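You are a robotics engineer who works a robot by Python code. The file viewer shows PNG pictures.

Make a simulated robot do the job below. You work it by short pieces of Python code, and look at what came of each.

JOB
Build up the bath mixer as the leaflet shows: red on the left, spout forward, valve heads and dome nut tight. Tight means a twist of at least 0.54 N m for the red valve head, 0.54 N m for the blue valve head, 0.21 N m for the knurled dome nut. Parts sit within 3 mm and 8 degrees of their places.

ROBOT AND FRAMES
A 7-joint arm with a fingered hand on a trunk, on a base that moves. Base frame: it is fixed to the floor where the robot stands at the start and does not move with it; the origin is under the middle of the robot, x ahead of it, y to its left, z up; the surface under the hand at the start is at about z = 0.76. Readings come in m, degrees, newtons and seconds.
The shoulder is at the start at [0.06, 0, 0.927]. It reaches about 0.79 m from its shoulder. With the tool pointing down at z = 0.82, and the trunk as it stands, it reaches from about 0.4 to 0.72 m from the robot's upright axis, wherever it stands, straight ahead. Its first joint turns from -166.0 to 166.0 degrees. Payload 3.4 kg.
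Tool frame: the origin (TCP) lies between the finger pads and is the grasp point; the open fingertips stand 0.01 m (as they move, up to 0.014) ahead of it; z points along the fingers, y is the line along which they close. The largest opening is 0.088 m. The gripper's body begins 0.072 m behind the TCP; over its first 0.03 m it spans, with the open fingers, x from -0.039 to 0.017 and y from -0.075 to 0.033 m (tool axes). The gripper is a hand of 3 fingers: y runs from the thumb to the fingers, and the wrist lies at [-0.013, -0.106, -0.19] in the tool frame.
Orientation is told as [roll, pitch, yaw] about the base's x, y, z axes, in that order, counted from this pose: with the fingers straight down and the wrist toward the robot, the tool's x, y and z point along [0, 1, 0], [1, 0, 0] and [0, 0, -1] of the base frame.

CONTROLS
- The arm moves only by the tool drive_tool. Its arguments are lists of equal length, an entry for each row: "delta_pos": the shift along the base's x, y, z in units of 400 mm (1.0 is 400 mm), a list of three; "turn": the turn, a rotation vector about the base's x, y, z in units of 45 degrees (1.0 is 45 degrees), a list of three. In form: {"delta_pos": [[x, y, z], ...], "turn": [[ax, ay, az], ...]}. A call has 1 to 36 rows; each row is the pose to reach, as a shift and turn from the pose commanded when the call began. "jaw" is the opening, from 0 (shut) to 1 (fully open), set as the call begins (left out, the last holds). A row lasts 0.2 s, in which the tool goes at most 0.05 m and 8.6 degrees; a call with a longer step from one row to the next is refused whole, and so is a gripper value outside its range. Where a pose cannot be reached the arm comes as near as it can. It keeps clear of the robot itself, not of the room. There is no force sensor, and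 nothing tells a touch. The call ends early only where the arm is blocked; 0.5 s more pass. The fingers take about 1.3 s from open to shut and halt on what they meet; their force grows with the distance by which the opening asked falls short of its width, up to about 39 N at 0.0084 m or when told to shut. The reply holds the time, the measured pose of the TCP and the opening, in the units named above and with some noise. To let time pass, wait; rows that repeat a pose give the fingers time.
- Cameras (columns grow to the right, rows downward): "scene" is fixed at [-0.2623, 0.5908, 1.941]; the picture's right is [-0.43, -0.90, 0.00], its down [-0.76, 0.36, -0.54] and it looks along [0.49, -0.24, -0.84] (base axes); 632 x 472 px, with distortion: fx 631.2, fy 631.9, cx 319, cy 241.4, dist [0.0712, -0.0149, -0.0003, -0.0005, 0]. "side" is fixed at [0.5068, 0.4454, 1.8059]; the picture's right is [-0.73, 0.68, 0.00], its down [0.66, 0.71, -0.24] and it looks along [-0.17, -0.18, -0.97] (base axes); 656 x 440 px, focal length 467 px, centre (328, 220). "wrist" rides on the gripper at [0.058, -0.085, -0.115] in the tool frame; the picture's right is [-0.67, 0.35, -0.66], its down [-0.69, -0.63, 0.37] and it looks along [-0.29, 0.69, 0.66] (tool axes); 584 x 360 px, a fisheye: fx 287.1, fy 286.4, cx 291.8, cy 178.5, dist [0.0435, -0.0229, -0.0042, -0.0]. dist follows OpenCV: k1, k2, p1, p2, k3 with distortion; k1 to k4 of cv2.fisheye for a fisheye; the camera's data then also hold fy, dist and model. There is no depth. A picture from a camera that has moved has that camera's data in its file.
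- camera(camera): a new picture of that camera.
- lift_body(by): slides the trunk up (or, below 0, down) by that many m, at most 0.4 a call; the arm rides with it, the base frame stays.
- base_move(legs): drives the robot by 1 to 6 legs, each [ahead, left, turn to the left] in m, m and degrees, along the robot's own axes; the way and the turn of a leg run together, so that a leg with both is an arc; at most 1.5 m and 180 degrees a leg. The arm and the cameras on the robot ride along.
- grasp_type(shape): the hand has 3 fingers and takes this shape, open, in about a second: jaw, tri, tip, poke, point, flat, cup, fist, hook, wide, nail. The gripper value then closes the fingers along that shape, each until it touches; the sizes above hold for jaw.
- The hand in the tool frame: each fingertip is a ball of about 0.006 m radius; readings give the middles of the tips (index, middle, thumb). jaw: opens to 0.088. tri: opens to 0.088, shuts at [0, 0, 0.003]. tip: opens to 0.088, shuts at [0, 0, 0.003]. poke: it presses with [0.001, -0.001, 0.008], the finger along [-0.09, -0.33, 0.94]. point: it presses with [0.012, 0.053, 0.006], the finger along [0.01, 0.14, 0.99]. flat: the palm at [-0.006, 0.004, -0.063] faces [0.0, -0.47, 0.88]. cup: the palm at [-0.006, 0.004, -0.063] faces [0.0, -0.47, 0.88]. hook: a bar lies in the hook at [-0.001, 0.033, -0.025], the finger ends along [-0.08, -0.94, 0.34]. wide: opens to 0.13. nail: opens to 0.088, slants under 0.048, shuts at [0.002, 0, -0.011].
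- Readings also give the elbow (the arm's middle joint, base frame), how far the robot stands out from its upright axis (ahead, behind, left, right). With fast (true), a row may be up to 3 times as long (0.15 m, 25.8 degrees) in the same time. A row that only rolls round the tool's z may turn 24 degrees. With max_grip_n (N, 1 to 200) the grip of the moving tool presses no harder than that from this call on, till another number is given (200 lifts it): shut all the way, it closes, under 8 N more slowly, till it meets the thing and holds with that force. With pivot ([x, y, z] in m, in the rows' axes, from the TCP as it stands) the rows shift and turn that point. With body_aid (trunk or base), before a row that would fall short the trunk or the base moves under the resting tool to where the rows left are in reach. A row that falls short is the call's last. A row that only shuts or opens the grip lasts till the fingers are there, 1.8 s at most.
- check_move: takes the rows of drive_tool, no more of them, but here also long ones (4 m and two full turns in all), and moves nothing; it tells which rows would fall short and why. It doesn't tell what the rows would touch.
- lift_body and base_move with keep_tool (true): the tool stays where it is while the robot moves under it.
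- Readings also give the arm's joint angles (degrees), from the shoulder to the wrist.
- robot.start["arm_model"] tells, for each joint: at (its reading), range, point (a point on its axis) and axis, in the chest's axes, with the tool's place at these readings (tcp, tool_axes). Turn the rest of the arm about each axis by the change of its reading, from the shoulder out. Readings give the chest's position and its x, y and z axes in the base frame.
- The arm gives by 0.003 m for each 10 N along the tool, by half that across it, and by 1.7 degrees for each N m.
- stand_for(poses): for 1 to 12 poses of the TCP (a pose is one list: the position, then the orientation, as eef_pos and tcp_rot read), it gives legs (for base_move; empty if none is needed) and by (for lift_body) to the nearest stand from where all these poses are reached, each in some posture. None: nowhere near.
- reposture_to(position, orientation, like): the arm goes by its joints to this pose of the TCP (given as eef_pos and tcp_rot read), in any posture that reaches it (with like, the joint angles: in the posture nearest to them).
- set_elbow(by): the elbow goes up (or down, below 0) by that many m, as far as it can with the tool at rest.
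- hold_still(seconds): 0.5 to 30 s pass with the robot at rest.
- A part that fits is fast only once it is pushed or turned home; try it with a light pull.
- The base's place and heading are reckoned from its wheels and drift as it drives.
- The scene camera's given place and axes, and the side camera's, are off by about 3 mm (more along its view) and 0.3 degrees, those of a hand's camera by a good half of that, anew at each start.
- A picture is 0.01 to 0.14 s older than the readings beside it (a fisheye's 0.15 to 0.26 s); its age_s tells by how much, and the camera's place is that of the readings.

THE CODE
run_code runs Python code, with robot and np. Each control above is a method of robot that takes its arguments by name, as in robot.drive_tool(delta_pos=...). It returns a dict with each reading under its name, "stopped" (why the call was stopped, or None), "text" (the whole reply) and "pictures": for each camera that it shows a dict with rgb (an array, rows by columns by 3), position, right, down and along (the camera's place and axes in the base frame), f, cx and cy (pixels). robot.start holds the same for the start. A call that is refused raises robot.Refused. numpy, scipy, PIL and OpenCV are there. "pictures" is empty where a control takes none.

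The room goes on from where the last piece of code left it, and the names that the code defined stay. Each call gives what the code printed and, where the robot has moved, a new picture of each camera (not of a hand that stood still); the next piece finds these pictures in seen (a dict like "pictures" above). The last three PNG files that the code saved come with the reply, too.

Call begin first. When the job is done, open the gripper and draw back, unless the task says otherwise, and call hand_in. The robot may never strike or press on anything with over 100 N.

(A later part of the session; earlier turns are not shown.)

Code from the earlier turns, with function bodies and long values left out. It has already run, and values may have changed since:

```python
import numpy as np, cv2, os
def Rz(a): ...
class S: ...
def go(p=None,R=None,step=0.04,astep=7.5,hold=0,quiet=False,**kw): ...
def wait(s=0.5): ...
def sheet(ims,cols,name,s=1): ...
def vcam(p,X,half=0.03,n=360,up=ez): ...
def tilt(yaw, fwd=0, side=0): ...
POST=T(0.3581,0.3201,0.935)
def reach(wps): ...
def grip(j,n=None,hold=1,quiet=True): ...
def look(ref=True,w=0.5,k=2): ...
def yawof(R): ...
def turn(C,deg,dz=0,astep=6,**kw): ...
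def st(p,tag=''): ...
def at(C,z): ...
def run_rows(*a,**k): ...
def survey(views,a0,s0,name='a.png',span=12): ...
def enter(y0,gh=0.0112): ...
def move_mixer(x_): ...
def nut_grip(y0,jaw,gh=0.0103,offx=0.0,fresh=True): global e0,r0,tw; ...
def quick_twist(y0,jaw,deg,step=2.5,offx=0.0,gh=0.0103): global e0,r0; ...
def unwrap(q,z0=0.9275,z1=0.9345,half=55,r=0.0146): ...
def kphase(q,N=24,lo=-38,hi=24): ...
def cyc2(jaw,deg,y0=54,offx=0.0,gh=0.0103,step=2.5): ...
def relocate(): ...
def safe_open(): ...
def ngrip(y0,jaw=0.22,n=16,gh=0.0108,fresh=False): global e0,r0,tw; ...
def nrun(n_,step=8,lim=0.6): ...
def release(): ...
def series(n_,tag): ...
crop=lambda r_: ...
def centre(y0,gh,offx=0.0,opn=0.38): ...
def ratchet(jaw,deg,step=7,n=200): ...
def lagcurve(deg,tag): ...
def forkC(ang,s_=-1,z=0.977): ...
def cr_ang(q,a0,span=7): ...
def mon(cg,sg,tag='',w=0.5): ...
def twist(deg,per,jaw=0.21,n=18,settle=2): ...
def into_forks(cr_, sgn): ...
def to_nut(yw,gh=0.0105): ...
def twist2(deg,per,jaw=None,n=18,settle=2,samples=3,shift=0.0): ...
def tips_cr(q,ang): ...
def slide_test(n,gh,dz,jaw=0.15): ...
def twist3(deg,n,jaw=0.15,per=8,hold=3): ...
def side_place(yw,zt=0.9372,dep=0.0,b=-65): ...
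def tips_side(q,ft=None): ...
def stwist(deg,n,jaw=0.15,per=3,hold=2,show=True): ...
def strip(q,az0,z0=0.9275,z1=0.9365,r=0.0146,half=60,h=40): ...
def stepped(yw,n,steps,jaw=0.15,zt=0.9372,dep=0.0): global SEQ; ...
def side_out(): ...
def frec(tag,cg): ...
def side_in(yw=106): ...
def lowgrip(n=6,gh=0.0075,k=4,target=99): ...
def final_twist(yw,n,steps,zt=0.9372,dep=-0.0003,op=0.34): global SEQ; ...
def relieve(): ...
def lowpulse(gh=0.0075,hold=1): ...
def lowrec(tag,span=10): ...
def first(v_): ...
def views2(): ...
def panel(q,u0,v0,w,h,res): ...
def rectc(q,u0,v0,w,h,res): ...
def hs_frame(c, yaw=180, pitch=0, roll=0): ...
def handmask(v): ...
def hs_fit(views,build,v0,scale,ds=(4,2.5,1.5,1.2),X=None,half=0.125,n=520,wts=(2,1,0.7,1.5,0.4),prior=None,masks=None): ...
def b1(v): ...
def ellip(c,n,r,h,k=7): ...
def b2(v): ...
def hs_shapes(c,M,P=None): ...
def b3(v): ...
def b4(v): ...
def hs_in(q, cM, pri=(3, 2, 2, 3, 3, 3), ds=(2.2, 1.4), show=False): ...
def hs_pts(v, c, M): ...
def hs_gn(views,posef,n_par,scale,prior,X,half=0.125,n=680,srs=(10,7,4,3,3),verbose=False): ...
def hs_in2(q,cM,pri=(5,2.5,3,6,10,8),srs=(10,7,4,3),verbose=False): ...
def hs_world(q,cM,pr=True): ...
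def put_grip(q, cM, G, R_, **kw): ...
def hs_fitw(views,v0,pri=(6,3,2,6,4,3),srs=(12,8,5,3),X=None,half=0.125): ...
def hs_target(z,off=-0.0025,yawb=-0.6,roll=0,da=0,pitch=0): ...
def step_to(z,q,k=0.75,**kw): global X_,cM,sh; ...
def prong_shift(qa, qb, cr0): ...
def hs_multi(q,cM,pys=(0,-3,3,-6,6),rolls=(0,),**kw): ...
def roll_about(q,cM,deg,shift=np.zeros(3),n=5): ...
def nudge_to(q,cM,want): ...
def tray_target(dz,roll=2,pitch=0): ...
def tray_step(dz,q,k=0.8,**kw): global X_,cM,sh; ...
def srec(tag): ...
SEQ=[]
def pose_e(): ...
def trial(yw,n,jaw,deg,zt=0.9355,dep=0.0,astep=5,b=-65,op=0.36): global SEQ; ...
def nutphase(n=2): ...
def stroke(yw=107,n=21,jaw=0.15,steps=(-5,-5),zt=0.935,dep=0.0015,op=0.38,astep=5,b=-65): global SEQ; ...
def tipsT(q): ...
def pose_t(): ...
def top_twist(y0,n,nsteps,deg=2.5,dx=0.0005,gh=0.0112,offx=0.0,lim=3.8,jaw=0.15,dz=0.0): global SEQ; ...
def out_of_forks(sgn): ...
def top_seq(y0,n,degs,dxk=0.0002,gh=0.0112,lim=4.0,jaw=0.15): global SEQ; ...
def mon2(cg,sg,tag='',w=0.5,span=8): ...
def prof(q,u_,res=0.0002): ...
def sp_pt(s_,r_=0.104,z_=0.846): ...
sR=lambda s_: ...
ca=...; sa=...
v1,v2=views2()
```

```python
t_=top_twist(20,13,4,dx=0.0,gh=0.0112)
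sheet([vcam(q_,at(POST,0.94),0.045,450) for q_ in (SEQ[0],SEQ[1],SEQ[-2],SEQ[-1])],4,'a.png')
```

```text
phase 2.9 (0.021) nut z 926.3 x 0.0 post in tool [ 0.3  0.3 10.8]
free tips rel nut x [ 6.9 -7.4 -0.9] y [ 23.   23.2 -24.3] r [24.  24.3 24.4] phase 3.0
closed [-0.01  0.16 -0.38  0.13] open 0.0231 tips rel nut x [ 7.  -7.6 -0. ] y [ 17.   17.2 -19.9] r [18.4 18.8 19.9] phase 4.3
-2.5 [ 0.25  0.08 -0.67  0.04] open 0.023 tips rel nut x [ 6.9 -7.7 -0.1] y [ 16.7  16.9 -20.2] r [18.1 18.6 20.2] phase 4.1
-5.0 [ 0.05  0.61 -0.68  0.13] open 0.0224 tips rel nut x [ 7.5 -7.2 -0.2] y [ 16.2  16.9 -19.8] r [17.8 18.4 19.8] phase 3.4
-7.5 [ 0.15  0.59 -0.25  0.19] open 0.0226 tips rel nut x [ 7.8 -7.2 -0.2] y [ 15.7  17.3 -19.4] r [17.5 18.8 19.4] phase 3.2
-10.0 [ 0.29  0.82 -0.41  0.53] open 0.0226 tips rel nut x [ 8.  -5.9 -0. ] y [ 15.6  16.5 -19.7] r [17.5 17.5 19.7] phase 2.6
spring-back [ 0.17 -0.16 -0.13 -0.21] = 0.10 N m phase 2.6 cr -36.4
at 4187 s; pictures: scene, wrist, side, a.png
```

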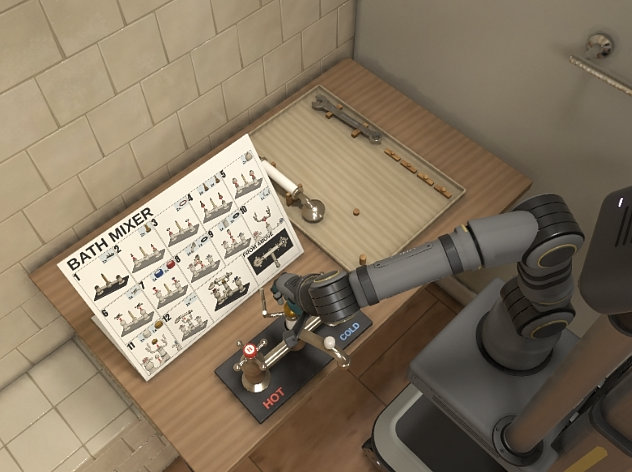

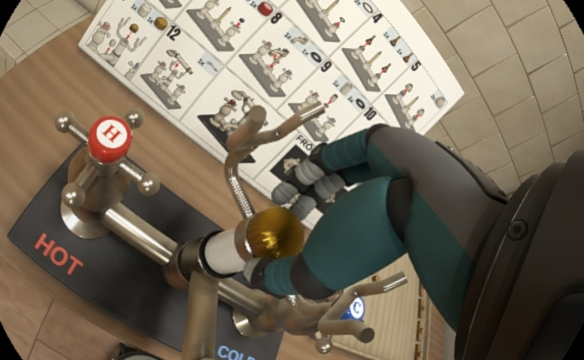

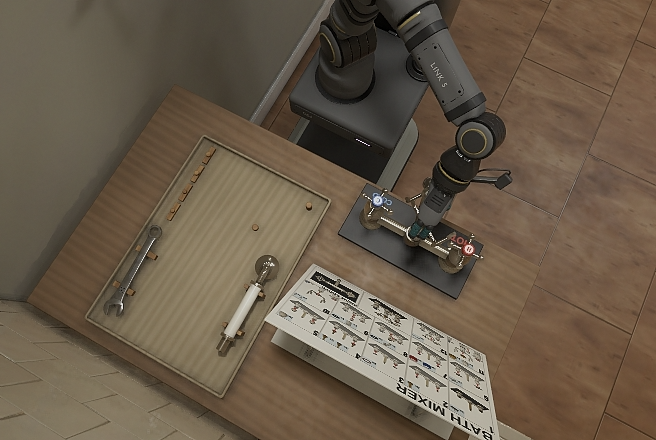

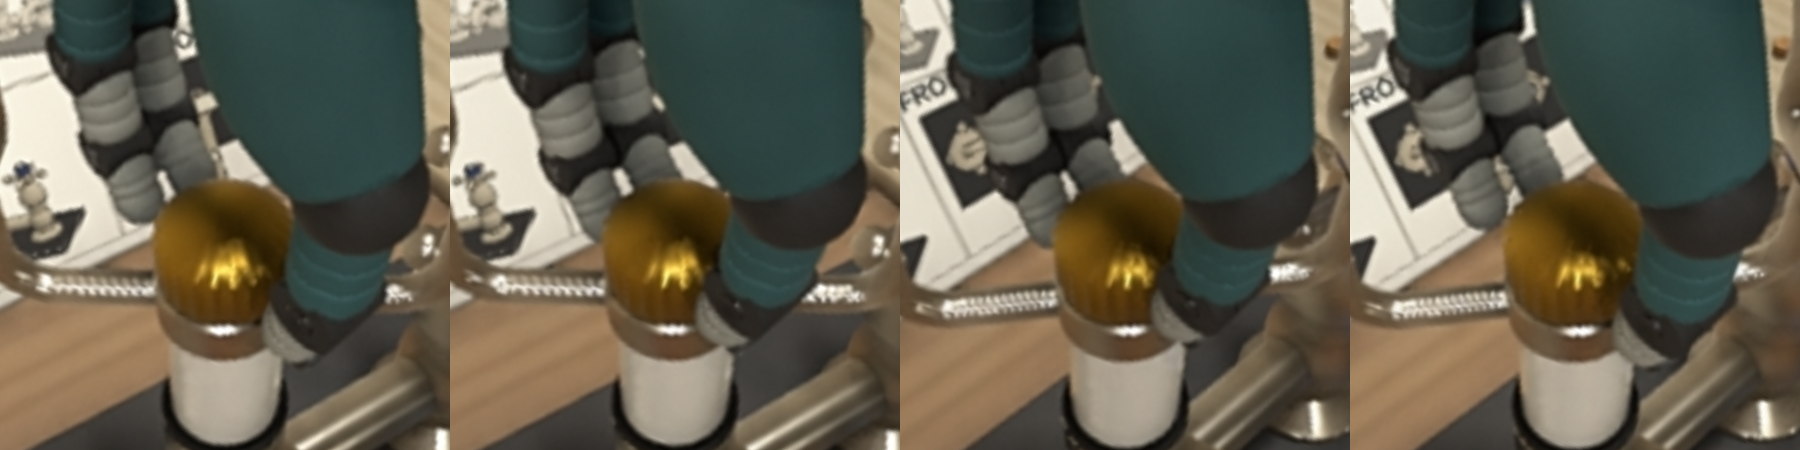

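```python
S.cra=-36.4
t_=top_twist(20,26,7,gh=0.0112)
sheet([vcam(q_,at(POST,0.94),0.045,450) for q_ in (SEQ[0],SEQ[1],SEQ[-2],SEQ[-1])],4,'a.png')
print([cr_ang(q_,-38,7) for q_ in SEQ])
```

```text
phase 2.4 (0.021) nut z 926.2 x 0.1 post in tool [-0.1 -0.3 11.5]
free tips rel nut x [ 7.9 -7.6 -0.5] y [ 23.3  23.7 -24. ] r [24.6 24.9 24. ] phase 2.3
closed [-0.02  0.42 -1.62  0.34] open 0.0211 tips rel nut x [ 9.  -7.2  1.1] y [ 14.2  15.9 -19.9] r [16.8 17.5 19.9] phase 2.3
-2.5 [ 0.17  0.84 -1.61  0.34] open 0.0206 tips rel nut x [ 8.9 -7.3  1. ] y [ 14.2  15.9 -19.9] r [16.8 17.5 19.9] phase 2.2
-5.0 [ 0.12  1.31 -1.75  0.24] open 0.0208 tips rel nut x [ 8.9 -7.3  0.1] y [ 14.1  15.8 -19.5] r [16.7 17.4 19.5] phase 2.0
-7.5 [ 0.13  1.73 -1.77  0.38] open 0.0201 tips rel nut x [ 8.8 -6.4  0. ] y [ 14.1  16.1 -19.5] r [16.6 17.3 19.5] phase 1.8
-10.0 [ 0.24  1.42 -2.05  0.52] open 0.02 tips rel nut x [ 8.9 -7.1 -1.7] y [ 14.1  15.8 -18.9] r [16.7 17.3 19. ] phase 1.6
-12.5 [ 0.41  2.18 -1.99  0.47] open 0.02 tips rel nut x [ 8.1 -6.8 -1.4] y [ 14.3  15.9 -18.8] r [16.4 17.3 18.9] phase 1.2
-15.0 [ 0.47  2.63 -2.14  0.52] open 0.0199 tips rel nut x [ 8.  -6.9 -1.5] y [ 14.1  15.7 -19. ] r [16.2 17.2 19. ] phase 0.1
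-17.5 [ 0.73  2.86 -2.13  0.39] open 0.0199 tips rel nut x [ 7.8 -7.1 -1.7] y [ 14.1  15.7 -19. ] r [16.1 17.3 19.1] phase -0.4
spring-back [ 0.77  2.24 -0.91  0.4 ] = 0.46 N m phase -0.5 cr -39.1
[(np.float64(-36.25), np.float64(0.5774466753005981)), (np.float64(-36.0), np.float64(0.5835882425308228)), (np.float64(-36.0), np.float64(0.5918743133544923)), (np.float64(-36.25), np.float64(0.6047626495361329)), (np.float64(-36.5), np.float64(0.5716962099075318)), (np.float64(-37.0), np.float64(0.5904168486595154)), (np.float64(-37.5), np.float64(0.5636515736579896)), (np.float64(-38.5), np.float64(0.5642289400100708)), (np.float64(-39.5), np.float64(0.5345813274383545)), (np.float64(-39.0), np.float64(0.5423339486122132))]
at 4201 s; pictures: scene, wrist, side, a.png
```

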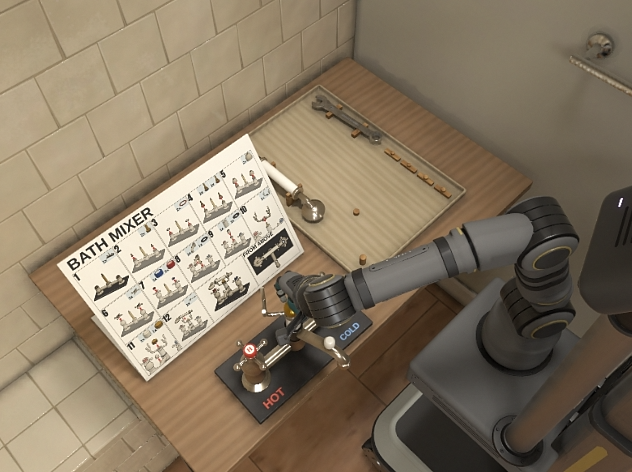

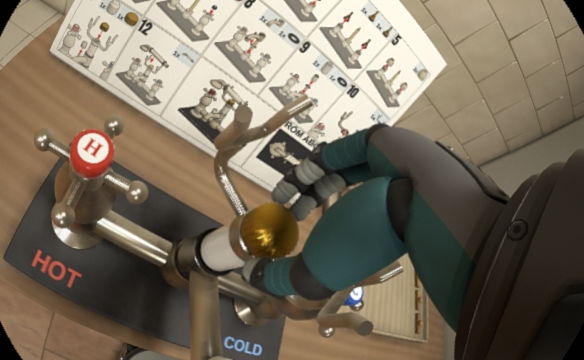

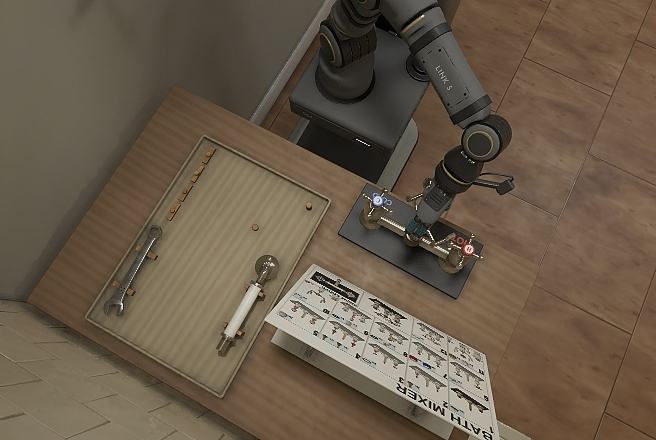

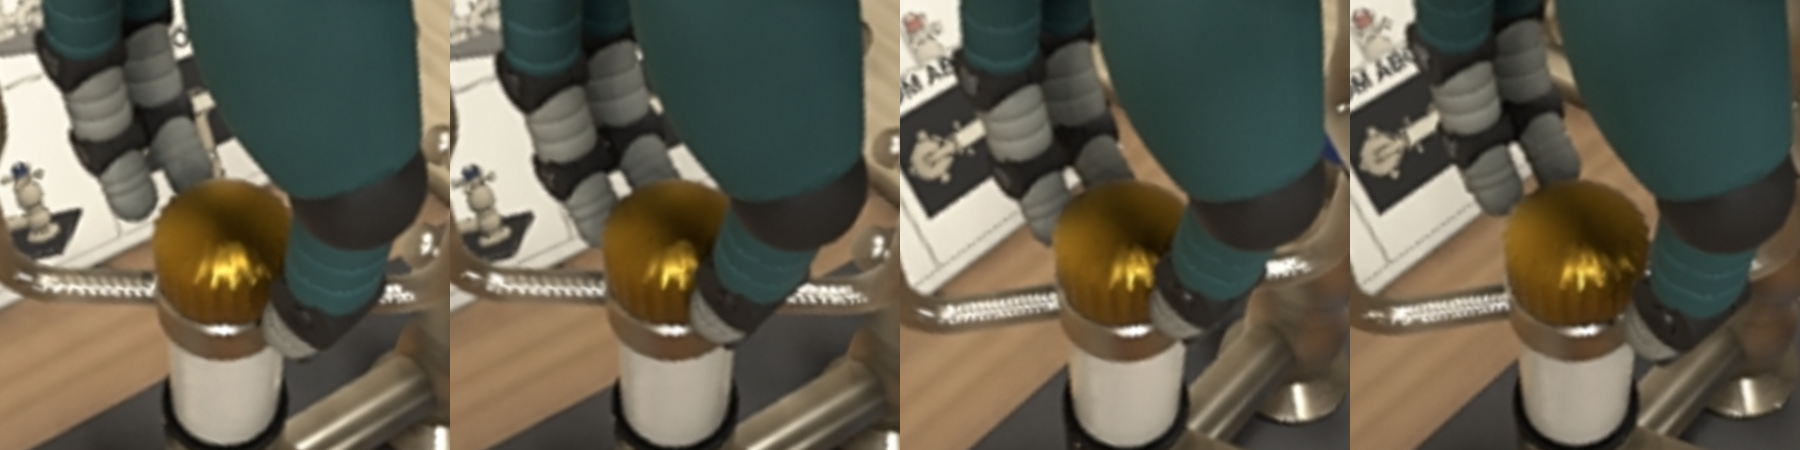

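```python
def null_twist(y0,n,nsteps,deg=2.5,gh=0.0112,jaw=0.15,k=1.1,lim=6.0,offy=-0.0015,tol=0.45,tmax=9,keep=False):
    global SEQ,LOG
    centre(y0,gh,0.0); go(S.p+S.R[:,1]*offy,S.R,quiet=True)
    q0_,e0=pose_t(); q0_,e0b=pose_t(); e0=(e0+e0b)/2; SEQ=[q0_]; LOG=[]
    def rep(tag):
        q_,e_=pose_t(); d_=e_-e0; ft=np.array(S.last['fingertips'])*1000; nu=q_['tool'][1].T@(at(POST,S.nz)-q_['tool'][0])*1000; ph=kphase(q_)[0]
        print('%6s lag %.2f e %s nut in tool %s open %.1f tips x %s y %s phase %.1f cr %.1f'%(tag,d_[0],d_[1:].round(2),nu.round(1),S.last['opening']*1000,ft[:,0].round(1),ft[:,1].round(1),ph,cr_ang(q_,S.cra,4)[0]))
        S.cra=cr_ang(q_,S.cra,4)[0]; SEQ.append(q_); LOG.append((tag,d_,ft,nu,ph)); return d_,ft
    def null(d_,ft,tag):
        for _ in range(2):
            if np.hypot(d_[1],d_[2])<tol: break
            go(S.p+S.R@np.array([d_[1],d_[2],0])*1e-3*k,S.R,quiet=True); d_,ft=rep('null')
        return d_,ft
    rep('free'); grip(jaw,n=n,hold=3); d_,ft=rep('closed'); d_,ft=null(d_,ft,'c')
    for i_ in range(nsteps):
        c_=at(POST,0); Q=Rz(-deg); run_rows([(c_+Q@(S.p-c_),Q@S.R)],True)
        d_,ft=rep('%.1f'%(-(i_+1)*deg)); d_,ft=null(d_,ft,'')
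        if abs(ft[2][0])>lim or np.hypot(d_[1],d_[2])>3 or abs(d_[0])/1.7>tmax: print('stop'); break
    if keep: return d_
    grip(0.40,hold=2); d3,_=rep('open')
    print('spring-back',(d_-d3).round(2),'= %.2f N m'%((d_[0]-d3[0])/1.7))
S.cra=-39.1
null_twist(20,26,5,deg=3)
sheet([vcam(q_,at(POST,0.94),0.045,450) for q_ in (SEQ[0],SEQ[2],SEQ[-2],SEQ[-1])],4,'a.png')
```

```text
phase -0.1 (0.018) nut z 926.4 x 0.0 post in tool [ 0.1  0.1 11.1]
  free lag 0.00 e [ 0.   -0.   -0.01] nut in tool [ 0.5  1.7 11. ] open 36.1 tips x [ 7.2 -6.7 -0.2] y [ 24.3  22.8 -25.6] phase -0.7 cr -39.1
closed lag 0.02 e [-0.13 -0.35  0.17] nut in tool [ 0.6  2.1 10.8] open 22.2 tips x [ 8.1 -6.6  0.2] y [ 17.7  18.2 -17.2] phase -0.3 cr -38.9
  -3.0 lag 0.20 e [ 0.12 -0.51  0.11] nut in tool [ 0.4  2.2 10.9] open 21.9 tips x [ 8.1 -6.6 -0.3] y [ 17.7  18.2 -17.4] phase -0.1 cr -38.6
  null lag 0.20 e [ 0.09 -0.16  0.14] nut in tool [ 0.3  2.4 10.8] open 21.7 tips x [ 8.1 -6.6 -0.3] y [ 17.7  18.2 -17.4] phase -0.0 cr -38.6
  -6.0 lag 0.02 e [ 0.64 -0.13  0.08] nut in tool [-0.3  2.4 10.9] open 21.3 tips x [ 7.5 -6.6 -0.3] y [ 16.7  18.2 -17.4] phase -0.1 cr -38.9
  null lag 0.03 e [-0.15 -0.03  0.26] nut in tool [-0.2  2.4 10.7] open 21.4 tips x [ 7.5 -6.6  0.1] y [ 16.7  18.2 -17.1] phase -0.3 cr -38.9
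  -9.0 lag 0.41 e [ 0.01 -0.    0.21] nut in tool [-0.3  2.4 10.8] open 21.3 tips x [ 7.5 -6.6 -1. ] y [ 16.7  18.2 -17.6] phase -0.7 cr -39.4
 -12.0 lag 0.26 e [-0.06 -0.17  0.16] nut in tool [-0.3  2.5 10.8] open 21.7 tips x [ 7.5 -6.6 -1. ] y [ 16.7  18.2 -17.6] phase -1.5 cr -40.1
 -15.0 lag 0.43 e [ 0.68 -0.43  0.21] nut in tool [-1.   2.8 10.7] open 22.0 tips x [ 7.5 -8.8 -0.6] y [ 16.7  18.1 -16.3] phase -0.2 cr -40.9
  null lag 0.41 e [0.03 0.06 0.24] nut in tool [-1.1  2.8 10.7] open 21.8 tips x [ 7.3 -9.2 -0.6] y [ 17.6  18.7 -16.3] phase -0.3 cr -41.6
  open lag -0.03 e [ 0.78 -0.59 -0.26] nut in tool [-1.9  3.5 11.2] open 36.4 tips x [ 8.2 -7.8 -0.8] y [ 23.6  24.  -24.1] phase -2.5 cr -41.4
spring-back [ 0.43 -0.75  0.64  0.5 ] = 0.25 N m
at 4218 s; pictures: scene, wrist, side, a.png
```

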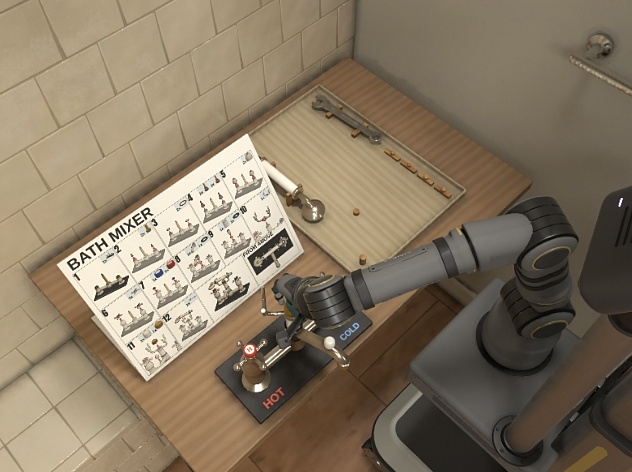

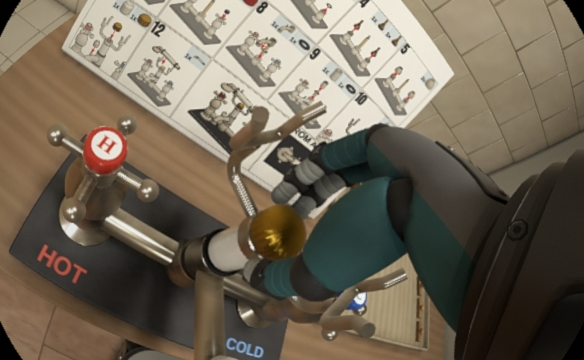

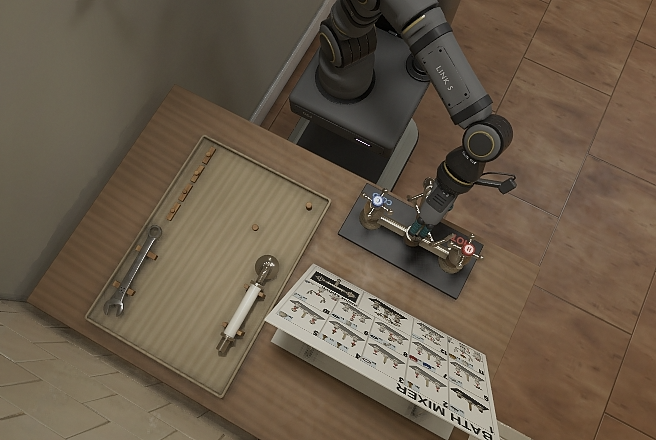

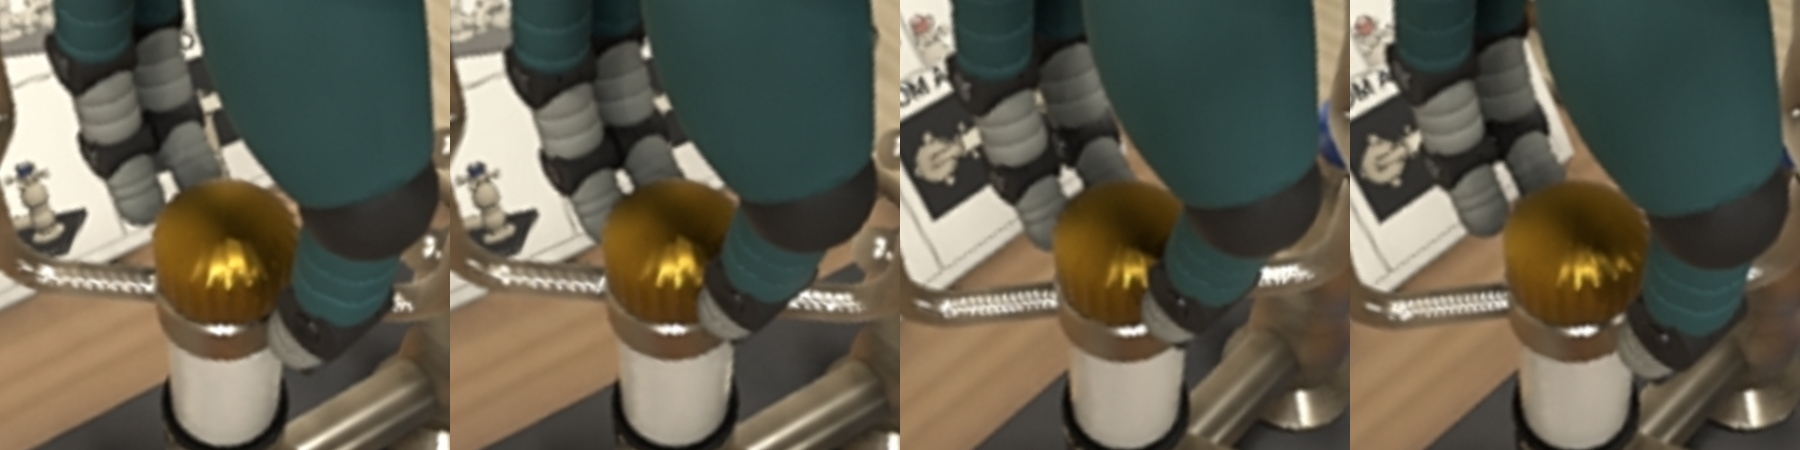

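```python
S.cra=-41.4
null_twist(20,26,3,deg=5,keep=True)
t0_=S.last['time_s']
for w_ in (2,3,5,10,15):
    wait(w_); q_,e_=pose_t(); ft=np.array(S.last['fingertips'])*1000; S.cra=cr_ang(q_,S.cra,4)[0]
    print('t %.1f lag %.2f e %s phase %.1f cr %.2f tips x %s'%(S.last['time_s']-t0_,e_[0],e_[1:].round(2),kphase(q_)[0],S.cra,ft[:,0].round(1)))
grip(0.40,hold=2); q_,e3=pose_t(); print('open lag %.2f e %s phase %.1f cr %.2f'%(e3[0],e3[1:].round(2),kphase(q_)[0],cr_ang(q_,S.cra,4)[0]))
```

```text
phase -2.6 (0.022) nut z 926.3 x 0.1 post in tool [-0.4 -0.  10.4]
  free lag -0.00 e [-0.    0.02 -0.02] nut in tool [-0.7  1.3 11. ] open 36.4 tips x [ 8.2 -7.8 -0.8] y [ 23.6  24.  -24.1] phase -2.9 cr -41.1
closed lag 0.09 e [ 0.32 -0.33  0.12] nut in tool [-1.   1.6 10.9] open 22.2 tips x [ 6.6 -8.1 -1. ] y [ 16.3  18.3 -16.3] phase -1.6 cr -41.1
  null lag 0.11 e [-0.17 -0.18  0.11] nut in tool [-0.9  1.8 10.9] open 21.6 tips x [ 6.6 -8.1 -1. ] y [ 16.3  18.3 -16.3] phase -1.0 cr -41.1
  -5.0 lag 0.18 e [ 0.64 -0.35 -0.04] nut in tool [-1.7  1.9 11. ] open 21.5 tips x [ 7.1 -8.1 -1. ] y [ 16.4  18.3 -16.3] phase -2.2 cr -41.1
  null lag 0.16 e [-0.05 -0.15 -0.02] nut in tool [-1.7  2.1 11. ] open 21.6 tips x [ 7.  -8.1 -1. ] y [ 17.4  18.3 -16.3] phase -2.3 cr -41.1
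 -10.0 lag 0.33 e [ 0.78 -0.37  0.1 ] nut in tool [-2.6  2.3 10.9] open 21.5 tips x [ 7.4 -8.1 -2.5] y [ 16.6  19.2 -16.9] phase -2.8 cr -41.6
  null lag 0.37 e [-0.23  0.12  0.08] nut in tool [-2.4  2.3 10.9] open 21.5 tips x [ 7.4 -8.1 -2.1] y [ 16.6  19.2 -17.1] phase -3.5 cr -42.1
 -15.0 lag 0.37 e [-0.24  0.1  -0.09] nut in tool [-2.4  2.3 11. ] open 21.4 tips x [ 7.9 -8.1 -2.1] y [ 14.3  19.2 -17.1] phase -4.3 cr -42.6
t 2.5 lag 0.20 e [ 0.23 -0.14  0.03] phase -4.0 cr -43.90 tips x [ 8.3 -8.1  0.4]
t 6.0 lag 0.06 e [ 0.58 -0.13  0.01] phase -4.4 cr -45.15 tips x [ 8.3 -8.1  0.7]
t 11.5 lag -0.05 e [ 0.84 -0.21  0.13] phase -3.6 cr -45.40 tips x [ 7.1 -8.1 -1. ]
t 22.0 lag -0.10 e [0.72 0.08 0.04] phase -3.8 cr -45.40 tips x [ 7.1 -6.4 -0.8]
t 37.5 lag -0.09 e [0.57 0.03 0.12] phase -4.7 cr -45.90 tips x [ 8.9 -6.6 -0.8]
open lag -0.23 e [ 0.93 -0.67  0.45] phase -6.9 cr -46.15
at 4273 s; pictures: scene, wrist, side
```

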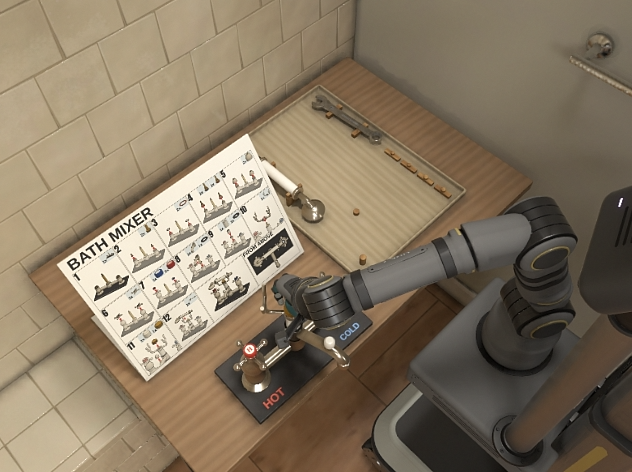

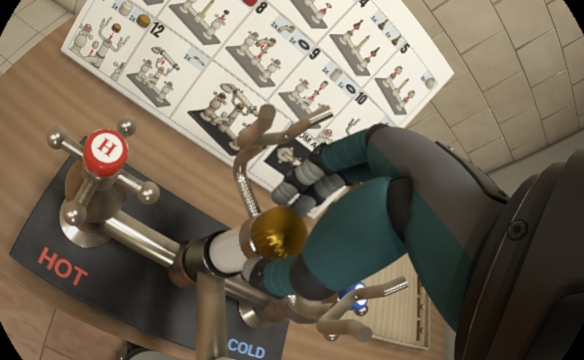

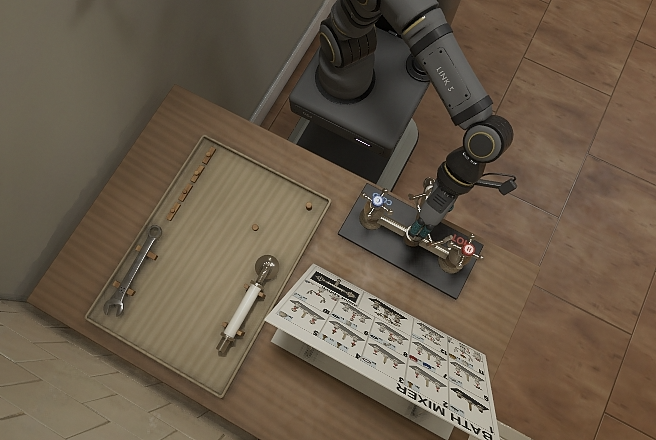

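```python
go(at(POST,0.975),S.R,step=0.02,quiet=True); go(at(POST,1.018),S.R,step=0.02,quiet=True)
v1,v2=views2(); survey([v1,v2],-46,5)
```

```text
cradle ang -45.2 lean a -0.2 l 0.5 score 0.44
spout ang 10.9 r 80.2 knob z 882.6 score 0.80
at 4279 s; pictures: scene, wrist, side, a.png
```

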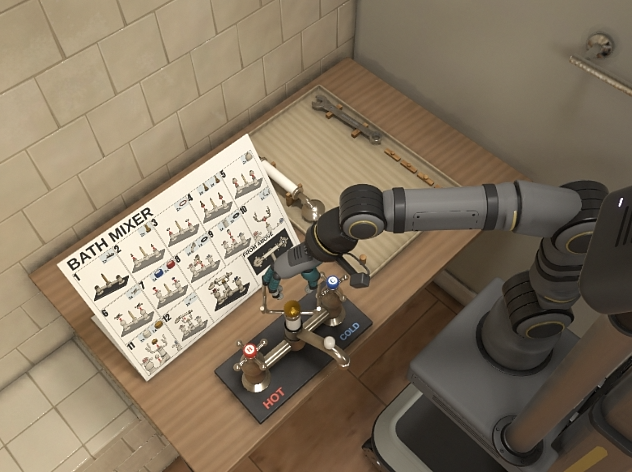

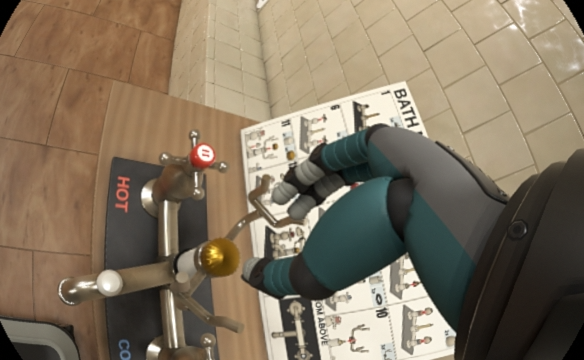

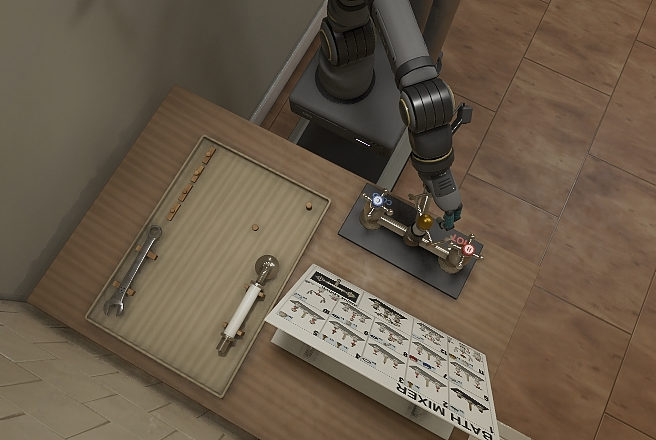

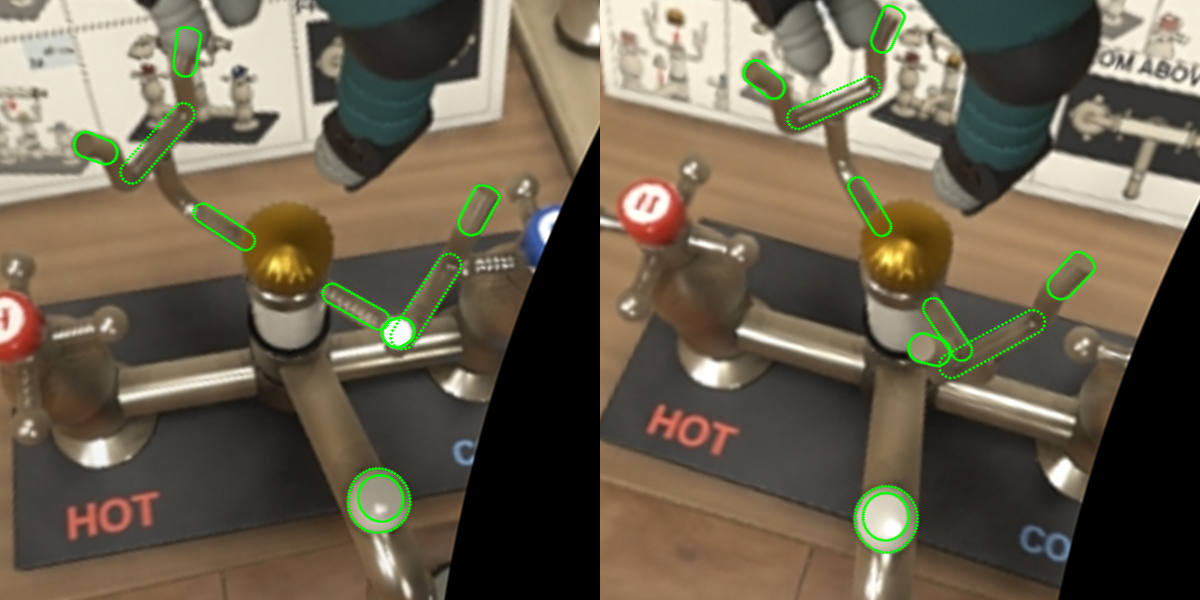

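```python
q,ca,sa=into_forks(-45.2,-1)
for k_ in range(4):
    turn(at(POST,0),-9,astep=0.3)
    q,ca,sa=mon2(yawof(S.R)-104,sa,'%d'%k_)
    if S.last['stopped']: break
```

```text
in yaw 63.5 lag -0.16 (read 0.01 -> 0.01) tilt [-0.02  0.04] e [ 0.3 -0.  -0.1] | cradle -45.0 (0.46) spout 11.1 phase -7.0 (0.010) | tips x [ 6.7 -7.7  0.8] y [ 47.6  47.9 -48.9]
off yaw 59.9 lag 0.43 (read 0.41 -> 0.41) tilt [-0.03  0.01] e [ 0.9 -0.1 -0.1] | cradle -44.2 (0.51) spout 11.1 phase -6.8 (0.008) | tips x [ 6.7 -7.7 -0.9] y [ 47.6  47.9 -48.8]
0 yaw 50.9 lag 0.43 lm 91 | cradle -52.1 (0.48) spout 7.3 phase -0.1 (0.005) | tips x [ 6.7 -7.7 -0.9] 
1 yaw 41.9 lag 0.42 lm 98 | cradle -61.8 (0.44) spout 4.0 phase 6.8 (0.008) | tips x [ 6.7 -7.7 -0.9] 
2 yaw 32.9 lag 0.33 lm 105 | cradle -71.1 (0.43) spout 0.5 phase -1.6 (0.011) | tips x [ 6.7 -7.7 -0.9] 
3 yaw 23.9 lag 0.29 lm 111 | cradle -79.8 (0.46) spout -2.8 phase 5.9 (0.008) | tips x [ 6.7 -7.7 -0.9] 
at 4317 s; pictures: scene, wrist, side
```

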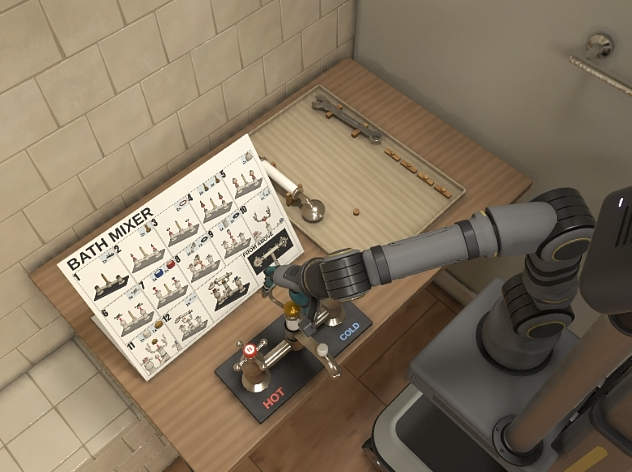

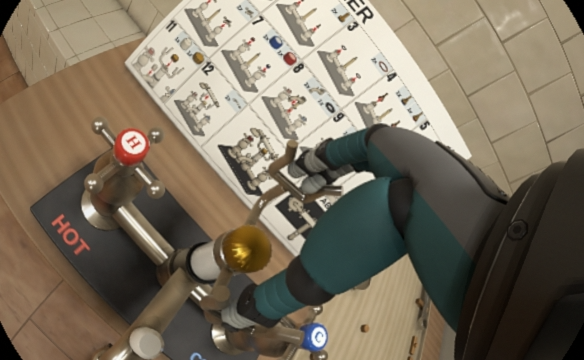

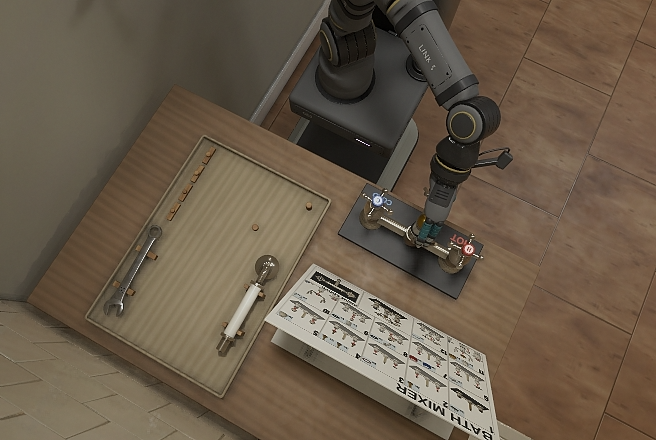

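```python
for k_ in range(4):
    turn(at(POST,0),-3.59,astep=0.1)
    q,ca,sa=mon2(yawof(S.R)-104,sa,'%d'%k_,span=4)
    if S.last['stopped']: break
```

```text
0 yaw 20.3 lag 0.22 lm 112 | cradle -83.7 (0.46) spout -3.7 phase 2.8 (0.008) | tips x [ 6.7 -7.7 -0.9] 
1 yaw 16.7 lag 0.21 lm 119 | cradle -87.3 (0.46) spout -4.8 phase -0.6 (0.009) | tips x [ 6.7 -7.7 -0.9] 
2 yaw 13.1 lag 0.15 lm 123 | cradle -90.9 (0.48) spout -6.1 phase -4.3 (0.010) | tips x [ 6.7 -7.7 -0.9] 
3 yaw 9.5 lag 0.55 lm 120 | cradle -94.2 (0.49) spout -6.8 phase -6.9 (0.008) | tips x [ 6.7 -7.7 -0.9] 
at 4349 s; pictures: scene, wrist, side
```

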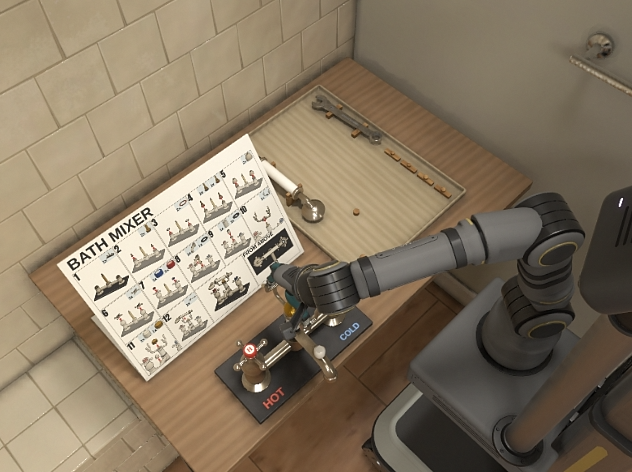

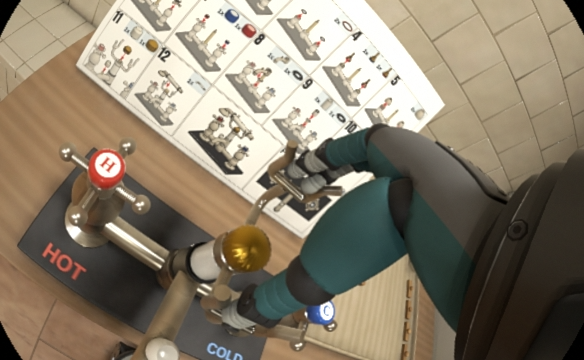

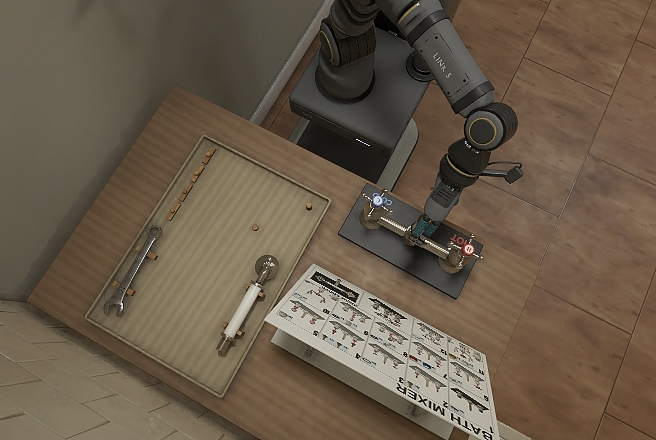

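```python
for k_,(d_,a_) in enumerate([(4,0.3),(4,0.3),(10,0.5),(10,1.0),(10,1.0),(10,0.5)]):
    turn(at(POST,0),-d_,astep=a_)
    q,ca,sa=mon2(yawof(S.R)-104,sa-0.3*d_,'%d'%k_,span=6)
    if S.last['stopped']: break
```

```text
0 yaw 5.5 lag 0.57 lm 125 | cradle -97.5 (0.48) spout -7.4 phase 6.1 (0.011) | tips x [ 6.7 -7.7 -0.9] 
1 yaw 1.5 lag 0.11 lm 125 | cradle -101.7 (0.45) spout -9.4 phase 6.4 (0.010) | tips x [ 6.7 -7.7 -0.9] 
2 yaw -8.5 lag 0.51 lm 128 | cradle -111.0 (0.45) spout -14.3 phase 6.6 (0.015) | tips x [ 6.7 -7.7 -1.6] 
3 yaw -18.5 lag 0.14 lm 106 | cradle -123.2 (0.43) spout -24.8 phase 6.4 (0.019) | tips x [ 6.7 -7.7 -0.4] 
4 yaw -28.5 lag 0.27 lm 92 | cradle -131.2 (0.44) spout -33.7 phase 6.5 (0.020) | tips x [ 6.7 -7.7 -1.4] 
5 yaw -38.5 lag 0.19 lm 73 | cradle -141.2 (0.47) spout -44.5 phase 6.4 (0.018) | tips x [ 6.7 -7.7 -1.4] 
at 4372 s; pictures: scene, wrist, side
```

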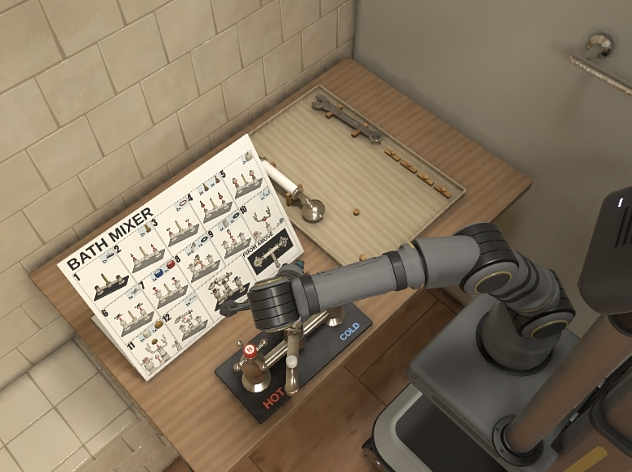

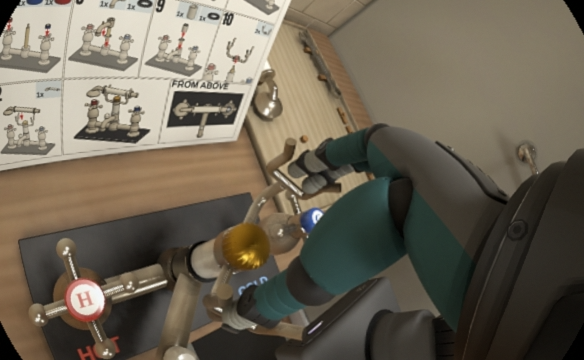

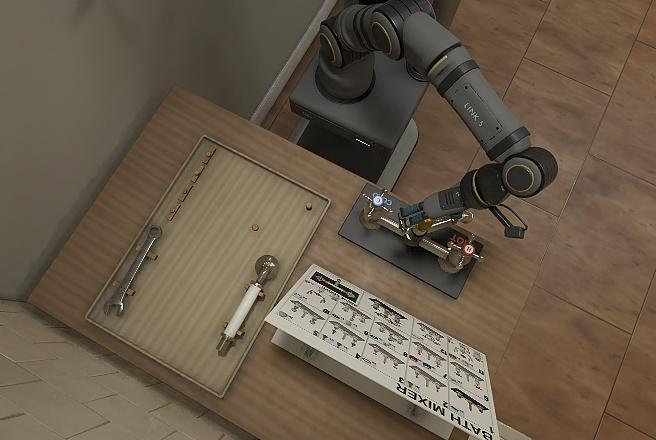

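```python
out_of_forks(-1)
go(at(POST,1.02),tilt(5),quiet=True)
v1,v2=views2(); cr_,sa_,kc_=survey([v1,v2],-142,-44.5)
sR=lambda s_:tilt(108.7+s_,0,-30)
wps=[(sp_pt(sa_,0.14,1.0),sR(sa_)),(sp_pt(sa_,0.11,0.844),sR(sa_))]+[(sp_pt(s_,0.11,0.844),sR(s_)) for s_ in (-20,0,20,35,50)]
ok,tx=reach(wps); print(ok,tx[:600])
```

```text
cradle ang -140.8 lean a 0.6 l -0.2 score 0.43
spout ang -45.5 r 80.5 knob z 880.9 score 0.67
True every row is in reach
fingertips at the last pose, as now bent (base frame): [[0.156, 0.318, 0.838], [0.161, 0.331, 0.845], [0.204, 0.306, 0.843]]
at 4382 s; pictures: scene, wrist, side, a.png
```

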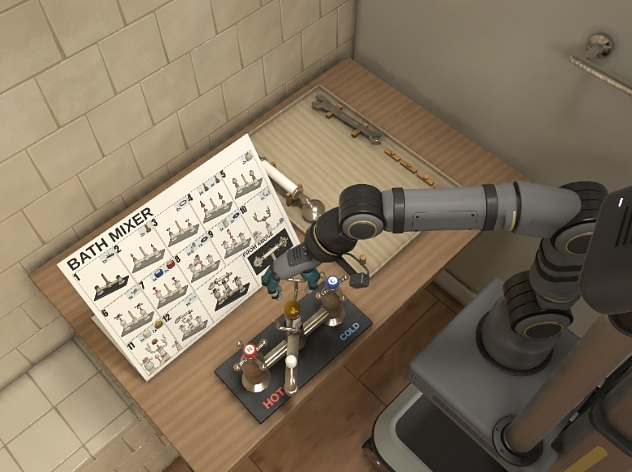

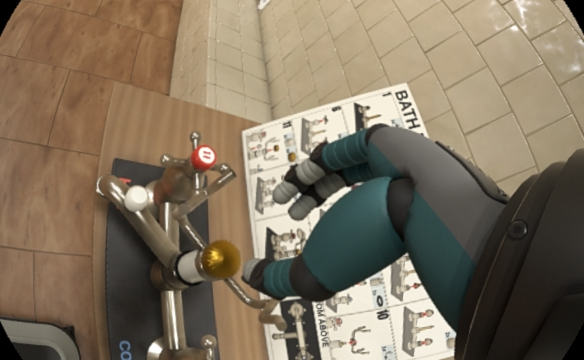

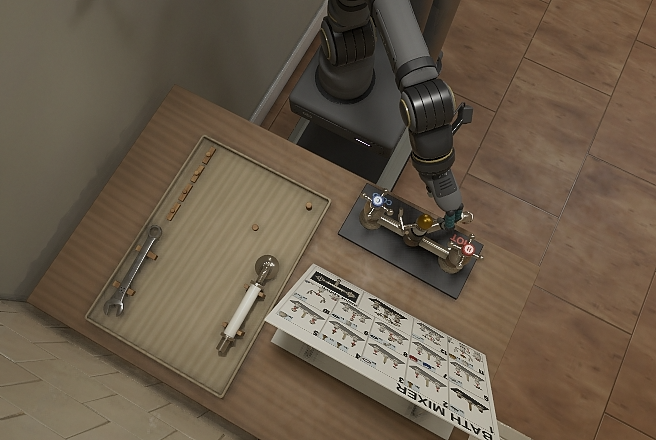

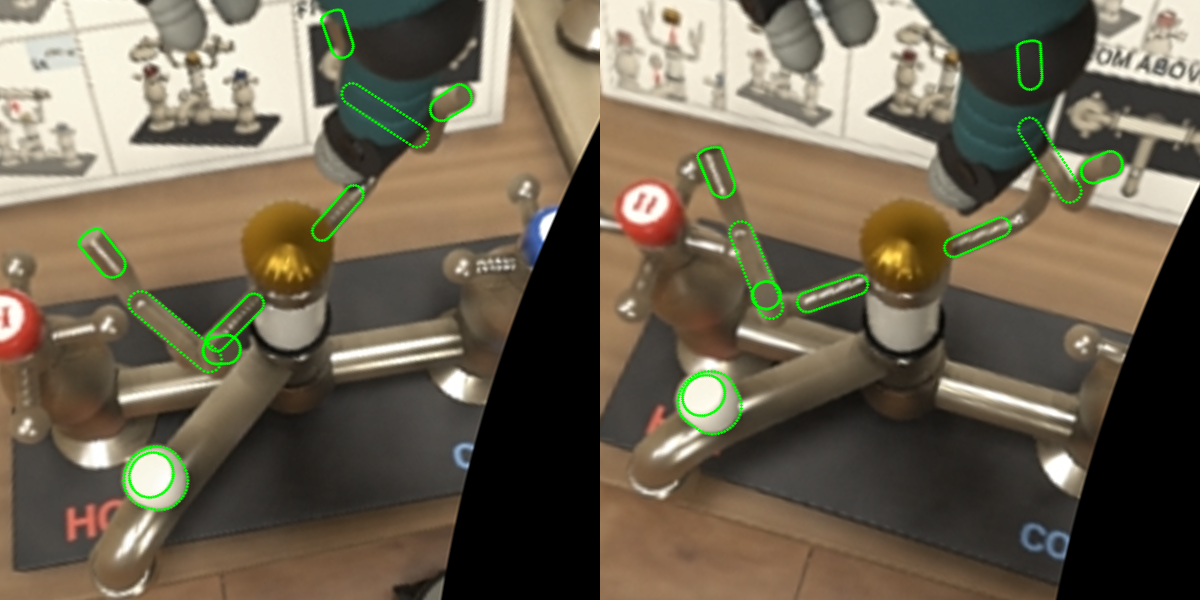

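```python
s0_=-45.5
go(sp_pt(s0_,0.10,1.03),tilt(108.7+s0_),quiet=True,step=0.03)
go(sp_pt(s0_,0.155,1.0),sR(s0_),quiet=True,step=0.025)
go(sp_pt(s0_,0.14,0.89),sR(s0_),quiet=True,step=0.025); q=look(); st(q)
go(sp_pt(s0_,0.11,0.844),sR(s0_),quiet=True,step=0.012); q=look(); st(q); ims_=[vcam(q,sp_pt(s0_,0.09,0.87),0.09,600)]
assert not S.last['stopped']
turn(at(POST,0),30,astep=2); q=look(); st(q); print(S.last['stopped'],S.last['fingertips']); ims_.append(vcam(q,sp_pt(s0_+26,0.09,0.87),0.09,600))
sheet(ims_,2,'a.png')
```

```text
yaw 63.2 e [-3.19 -0.02 -0.61] rot [-0.14  0.13  0.11] bottom z 880.2 open 0.037 lm 20
 yaw 63.2 e [-2.93  1.67 -0.19] rot [-0.12  0.14  0.09] bottom z 834.6 open 0.037 lm 21
 yaw 93.2 e [-2.63  2.27 -2.99] rot [-0.55  0.01  0.31] bottom z 831.8 open 0.0351 lm 6
None [[0.0062, 0.0205, 0.002], [-0.007, 0.0199, 0.0017], [0.0003, -0.0242, 0.0019]]
at 4392 s; pictures: scene, wrist, side, a.png
```

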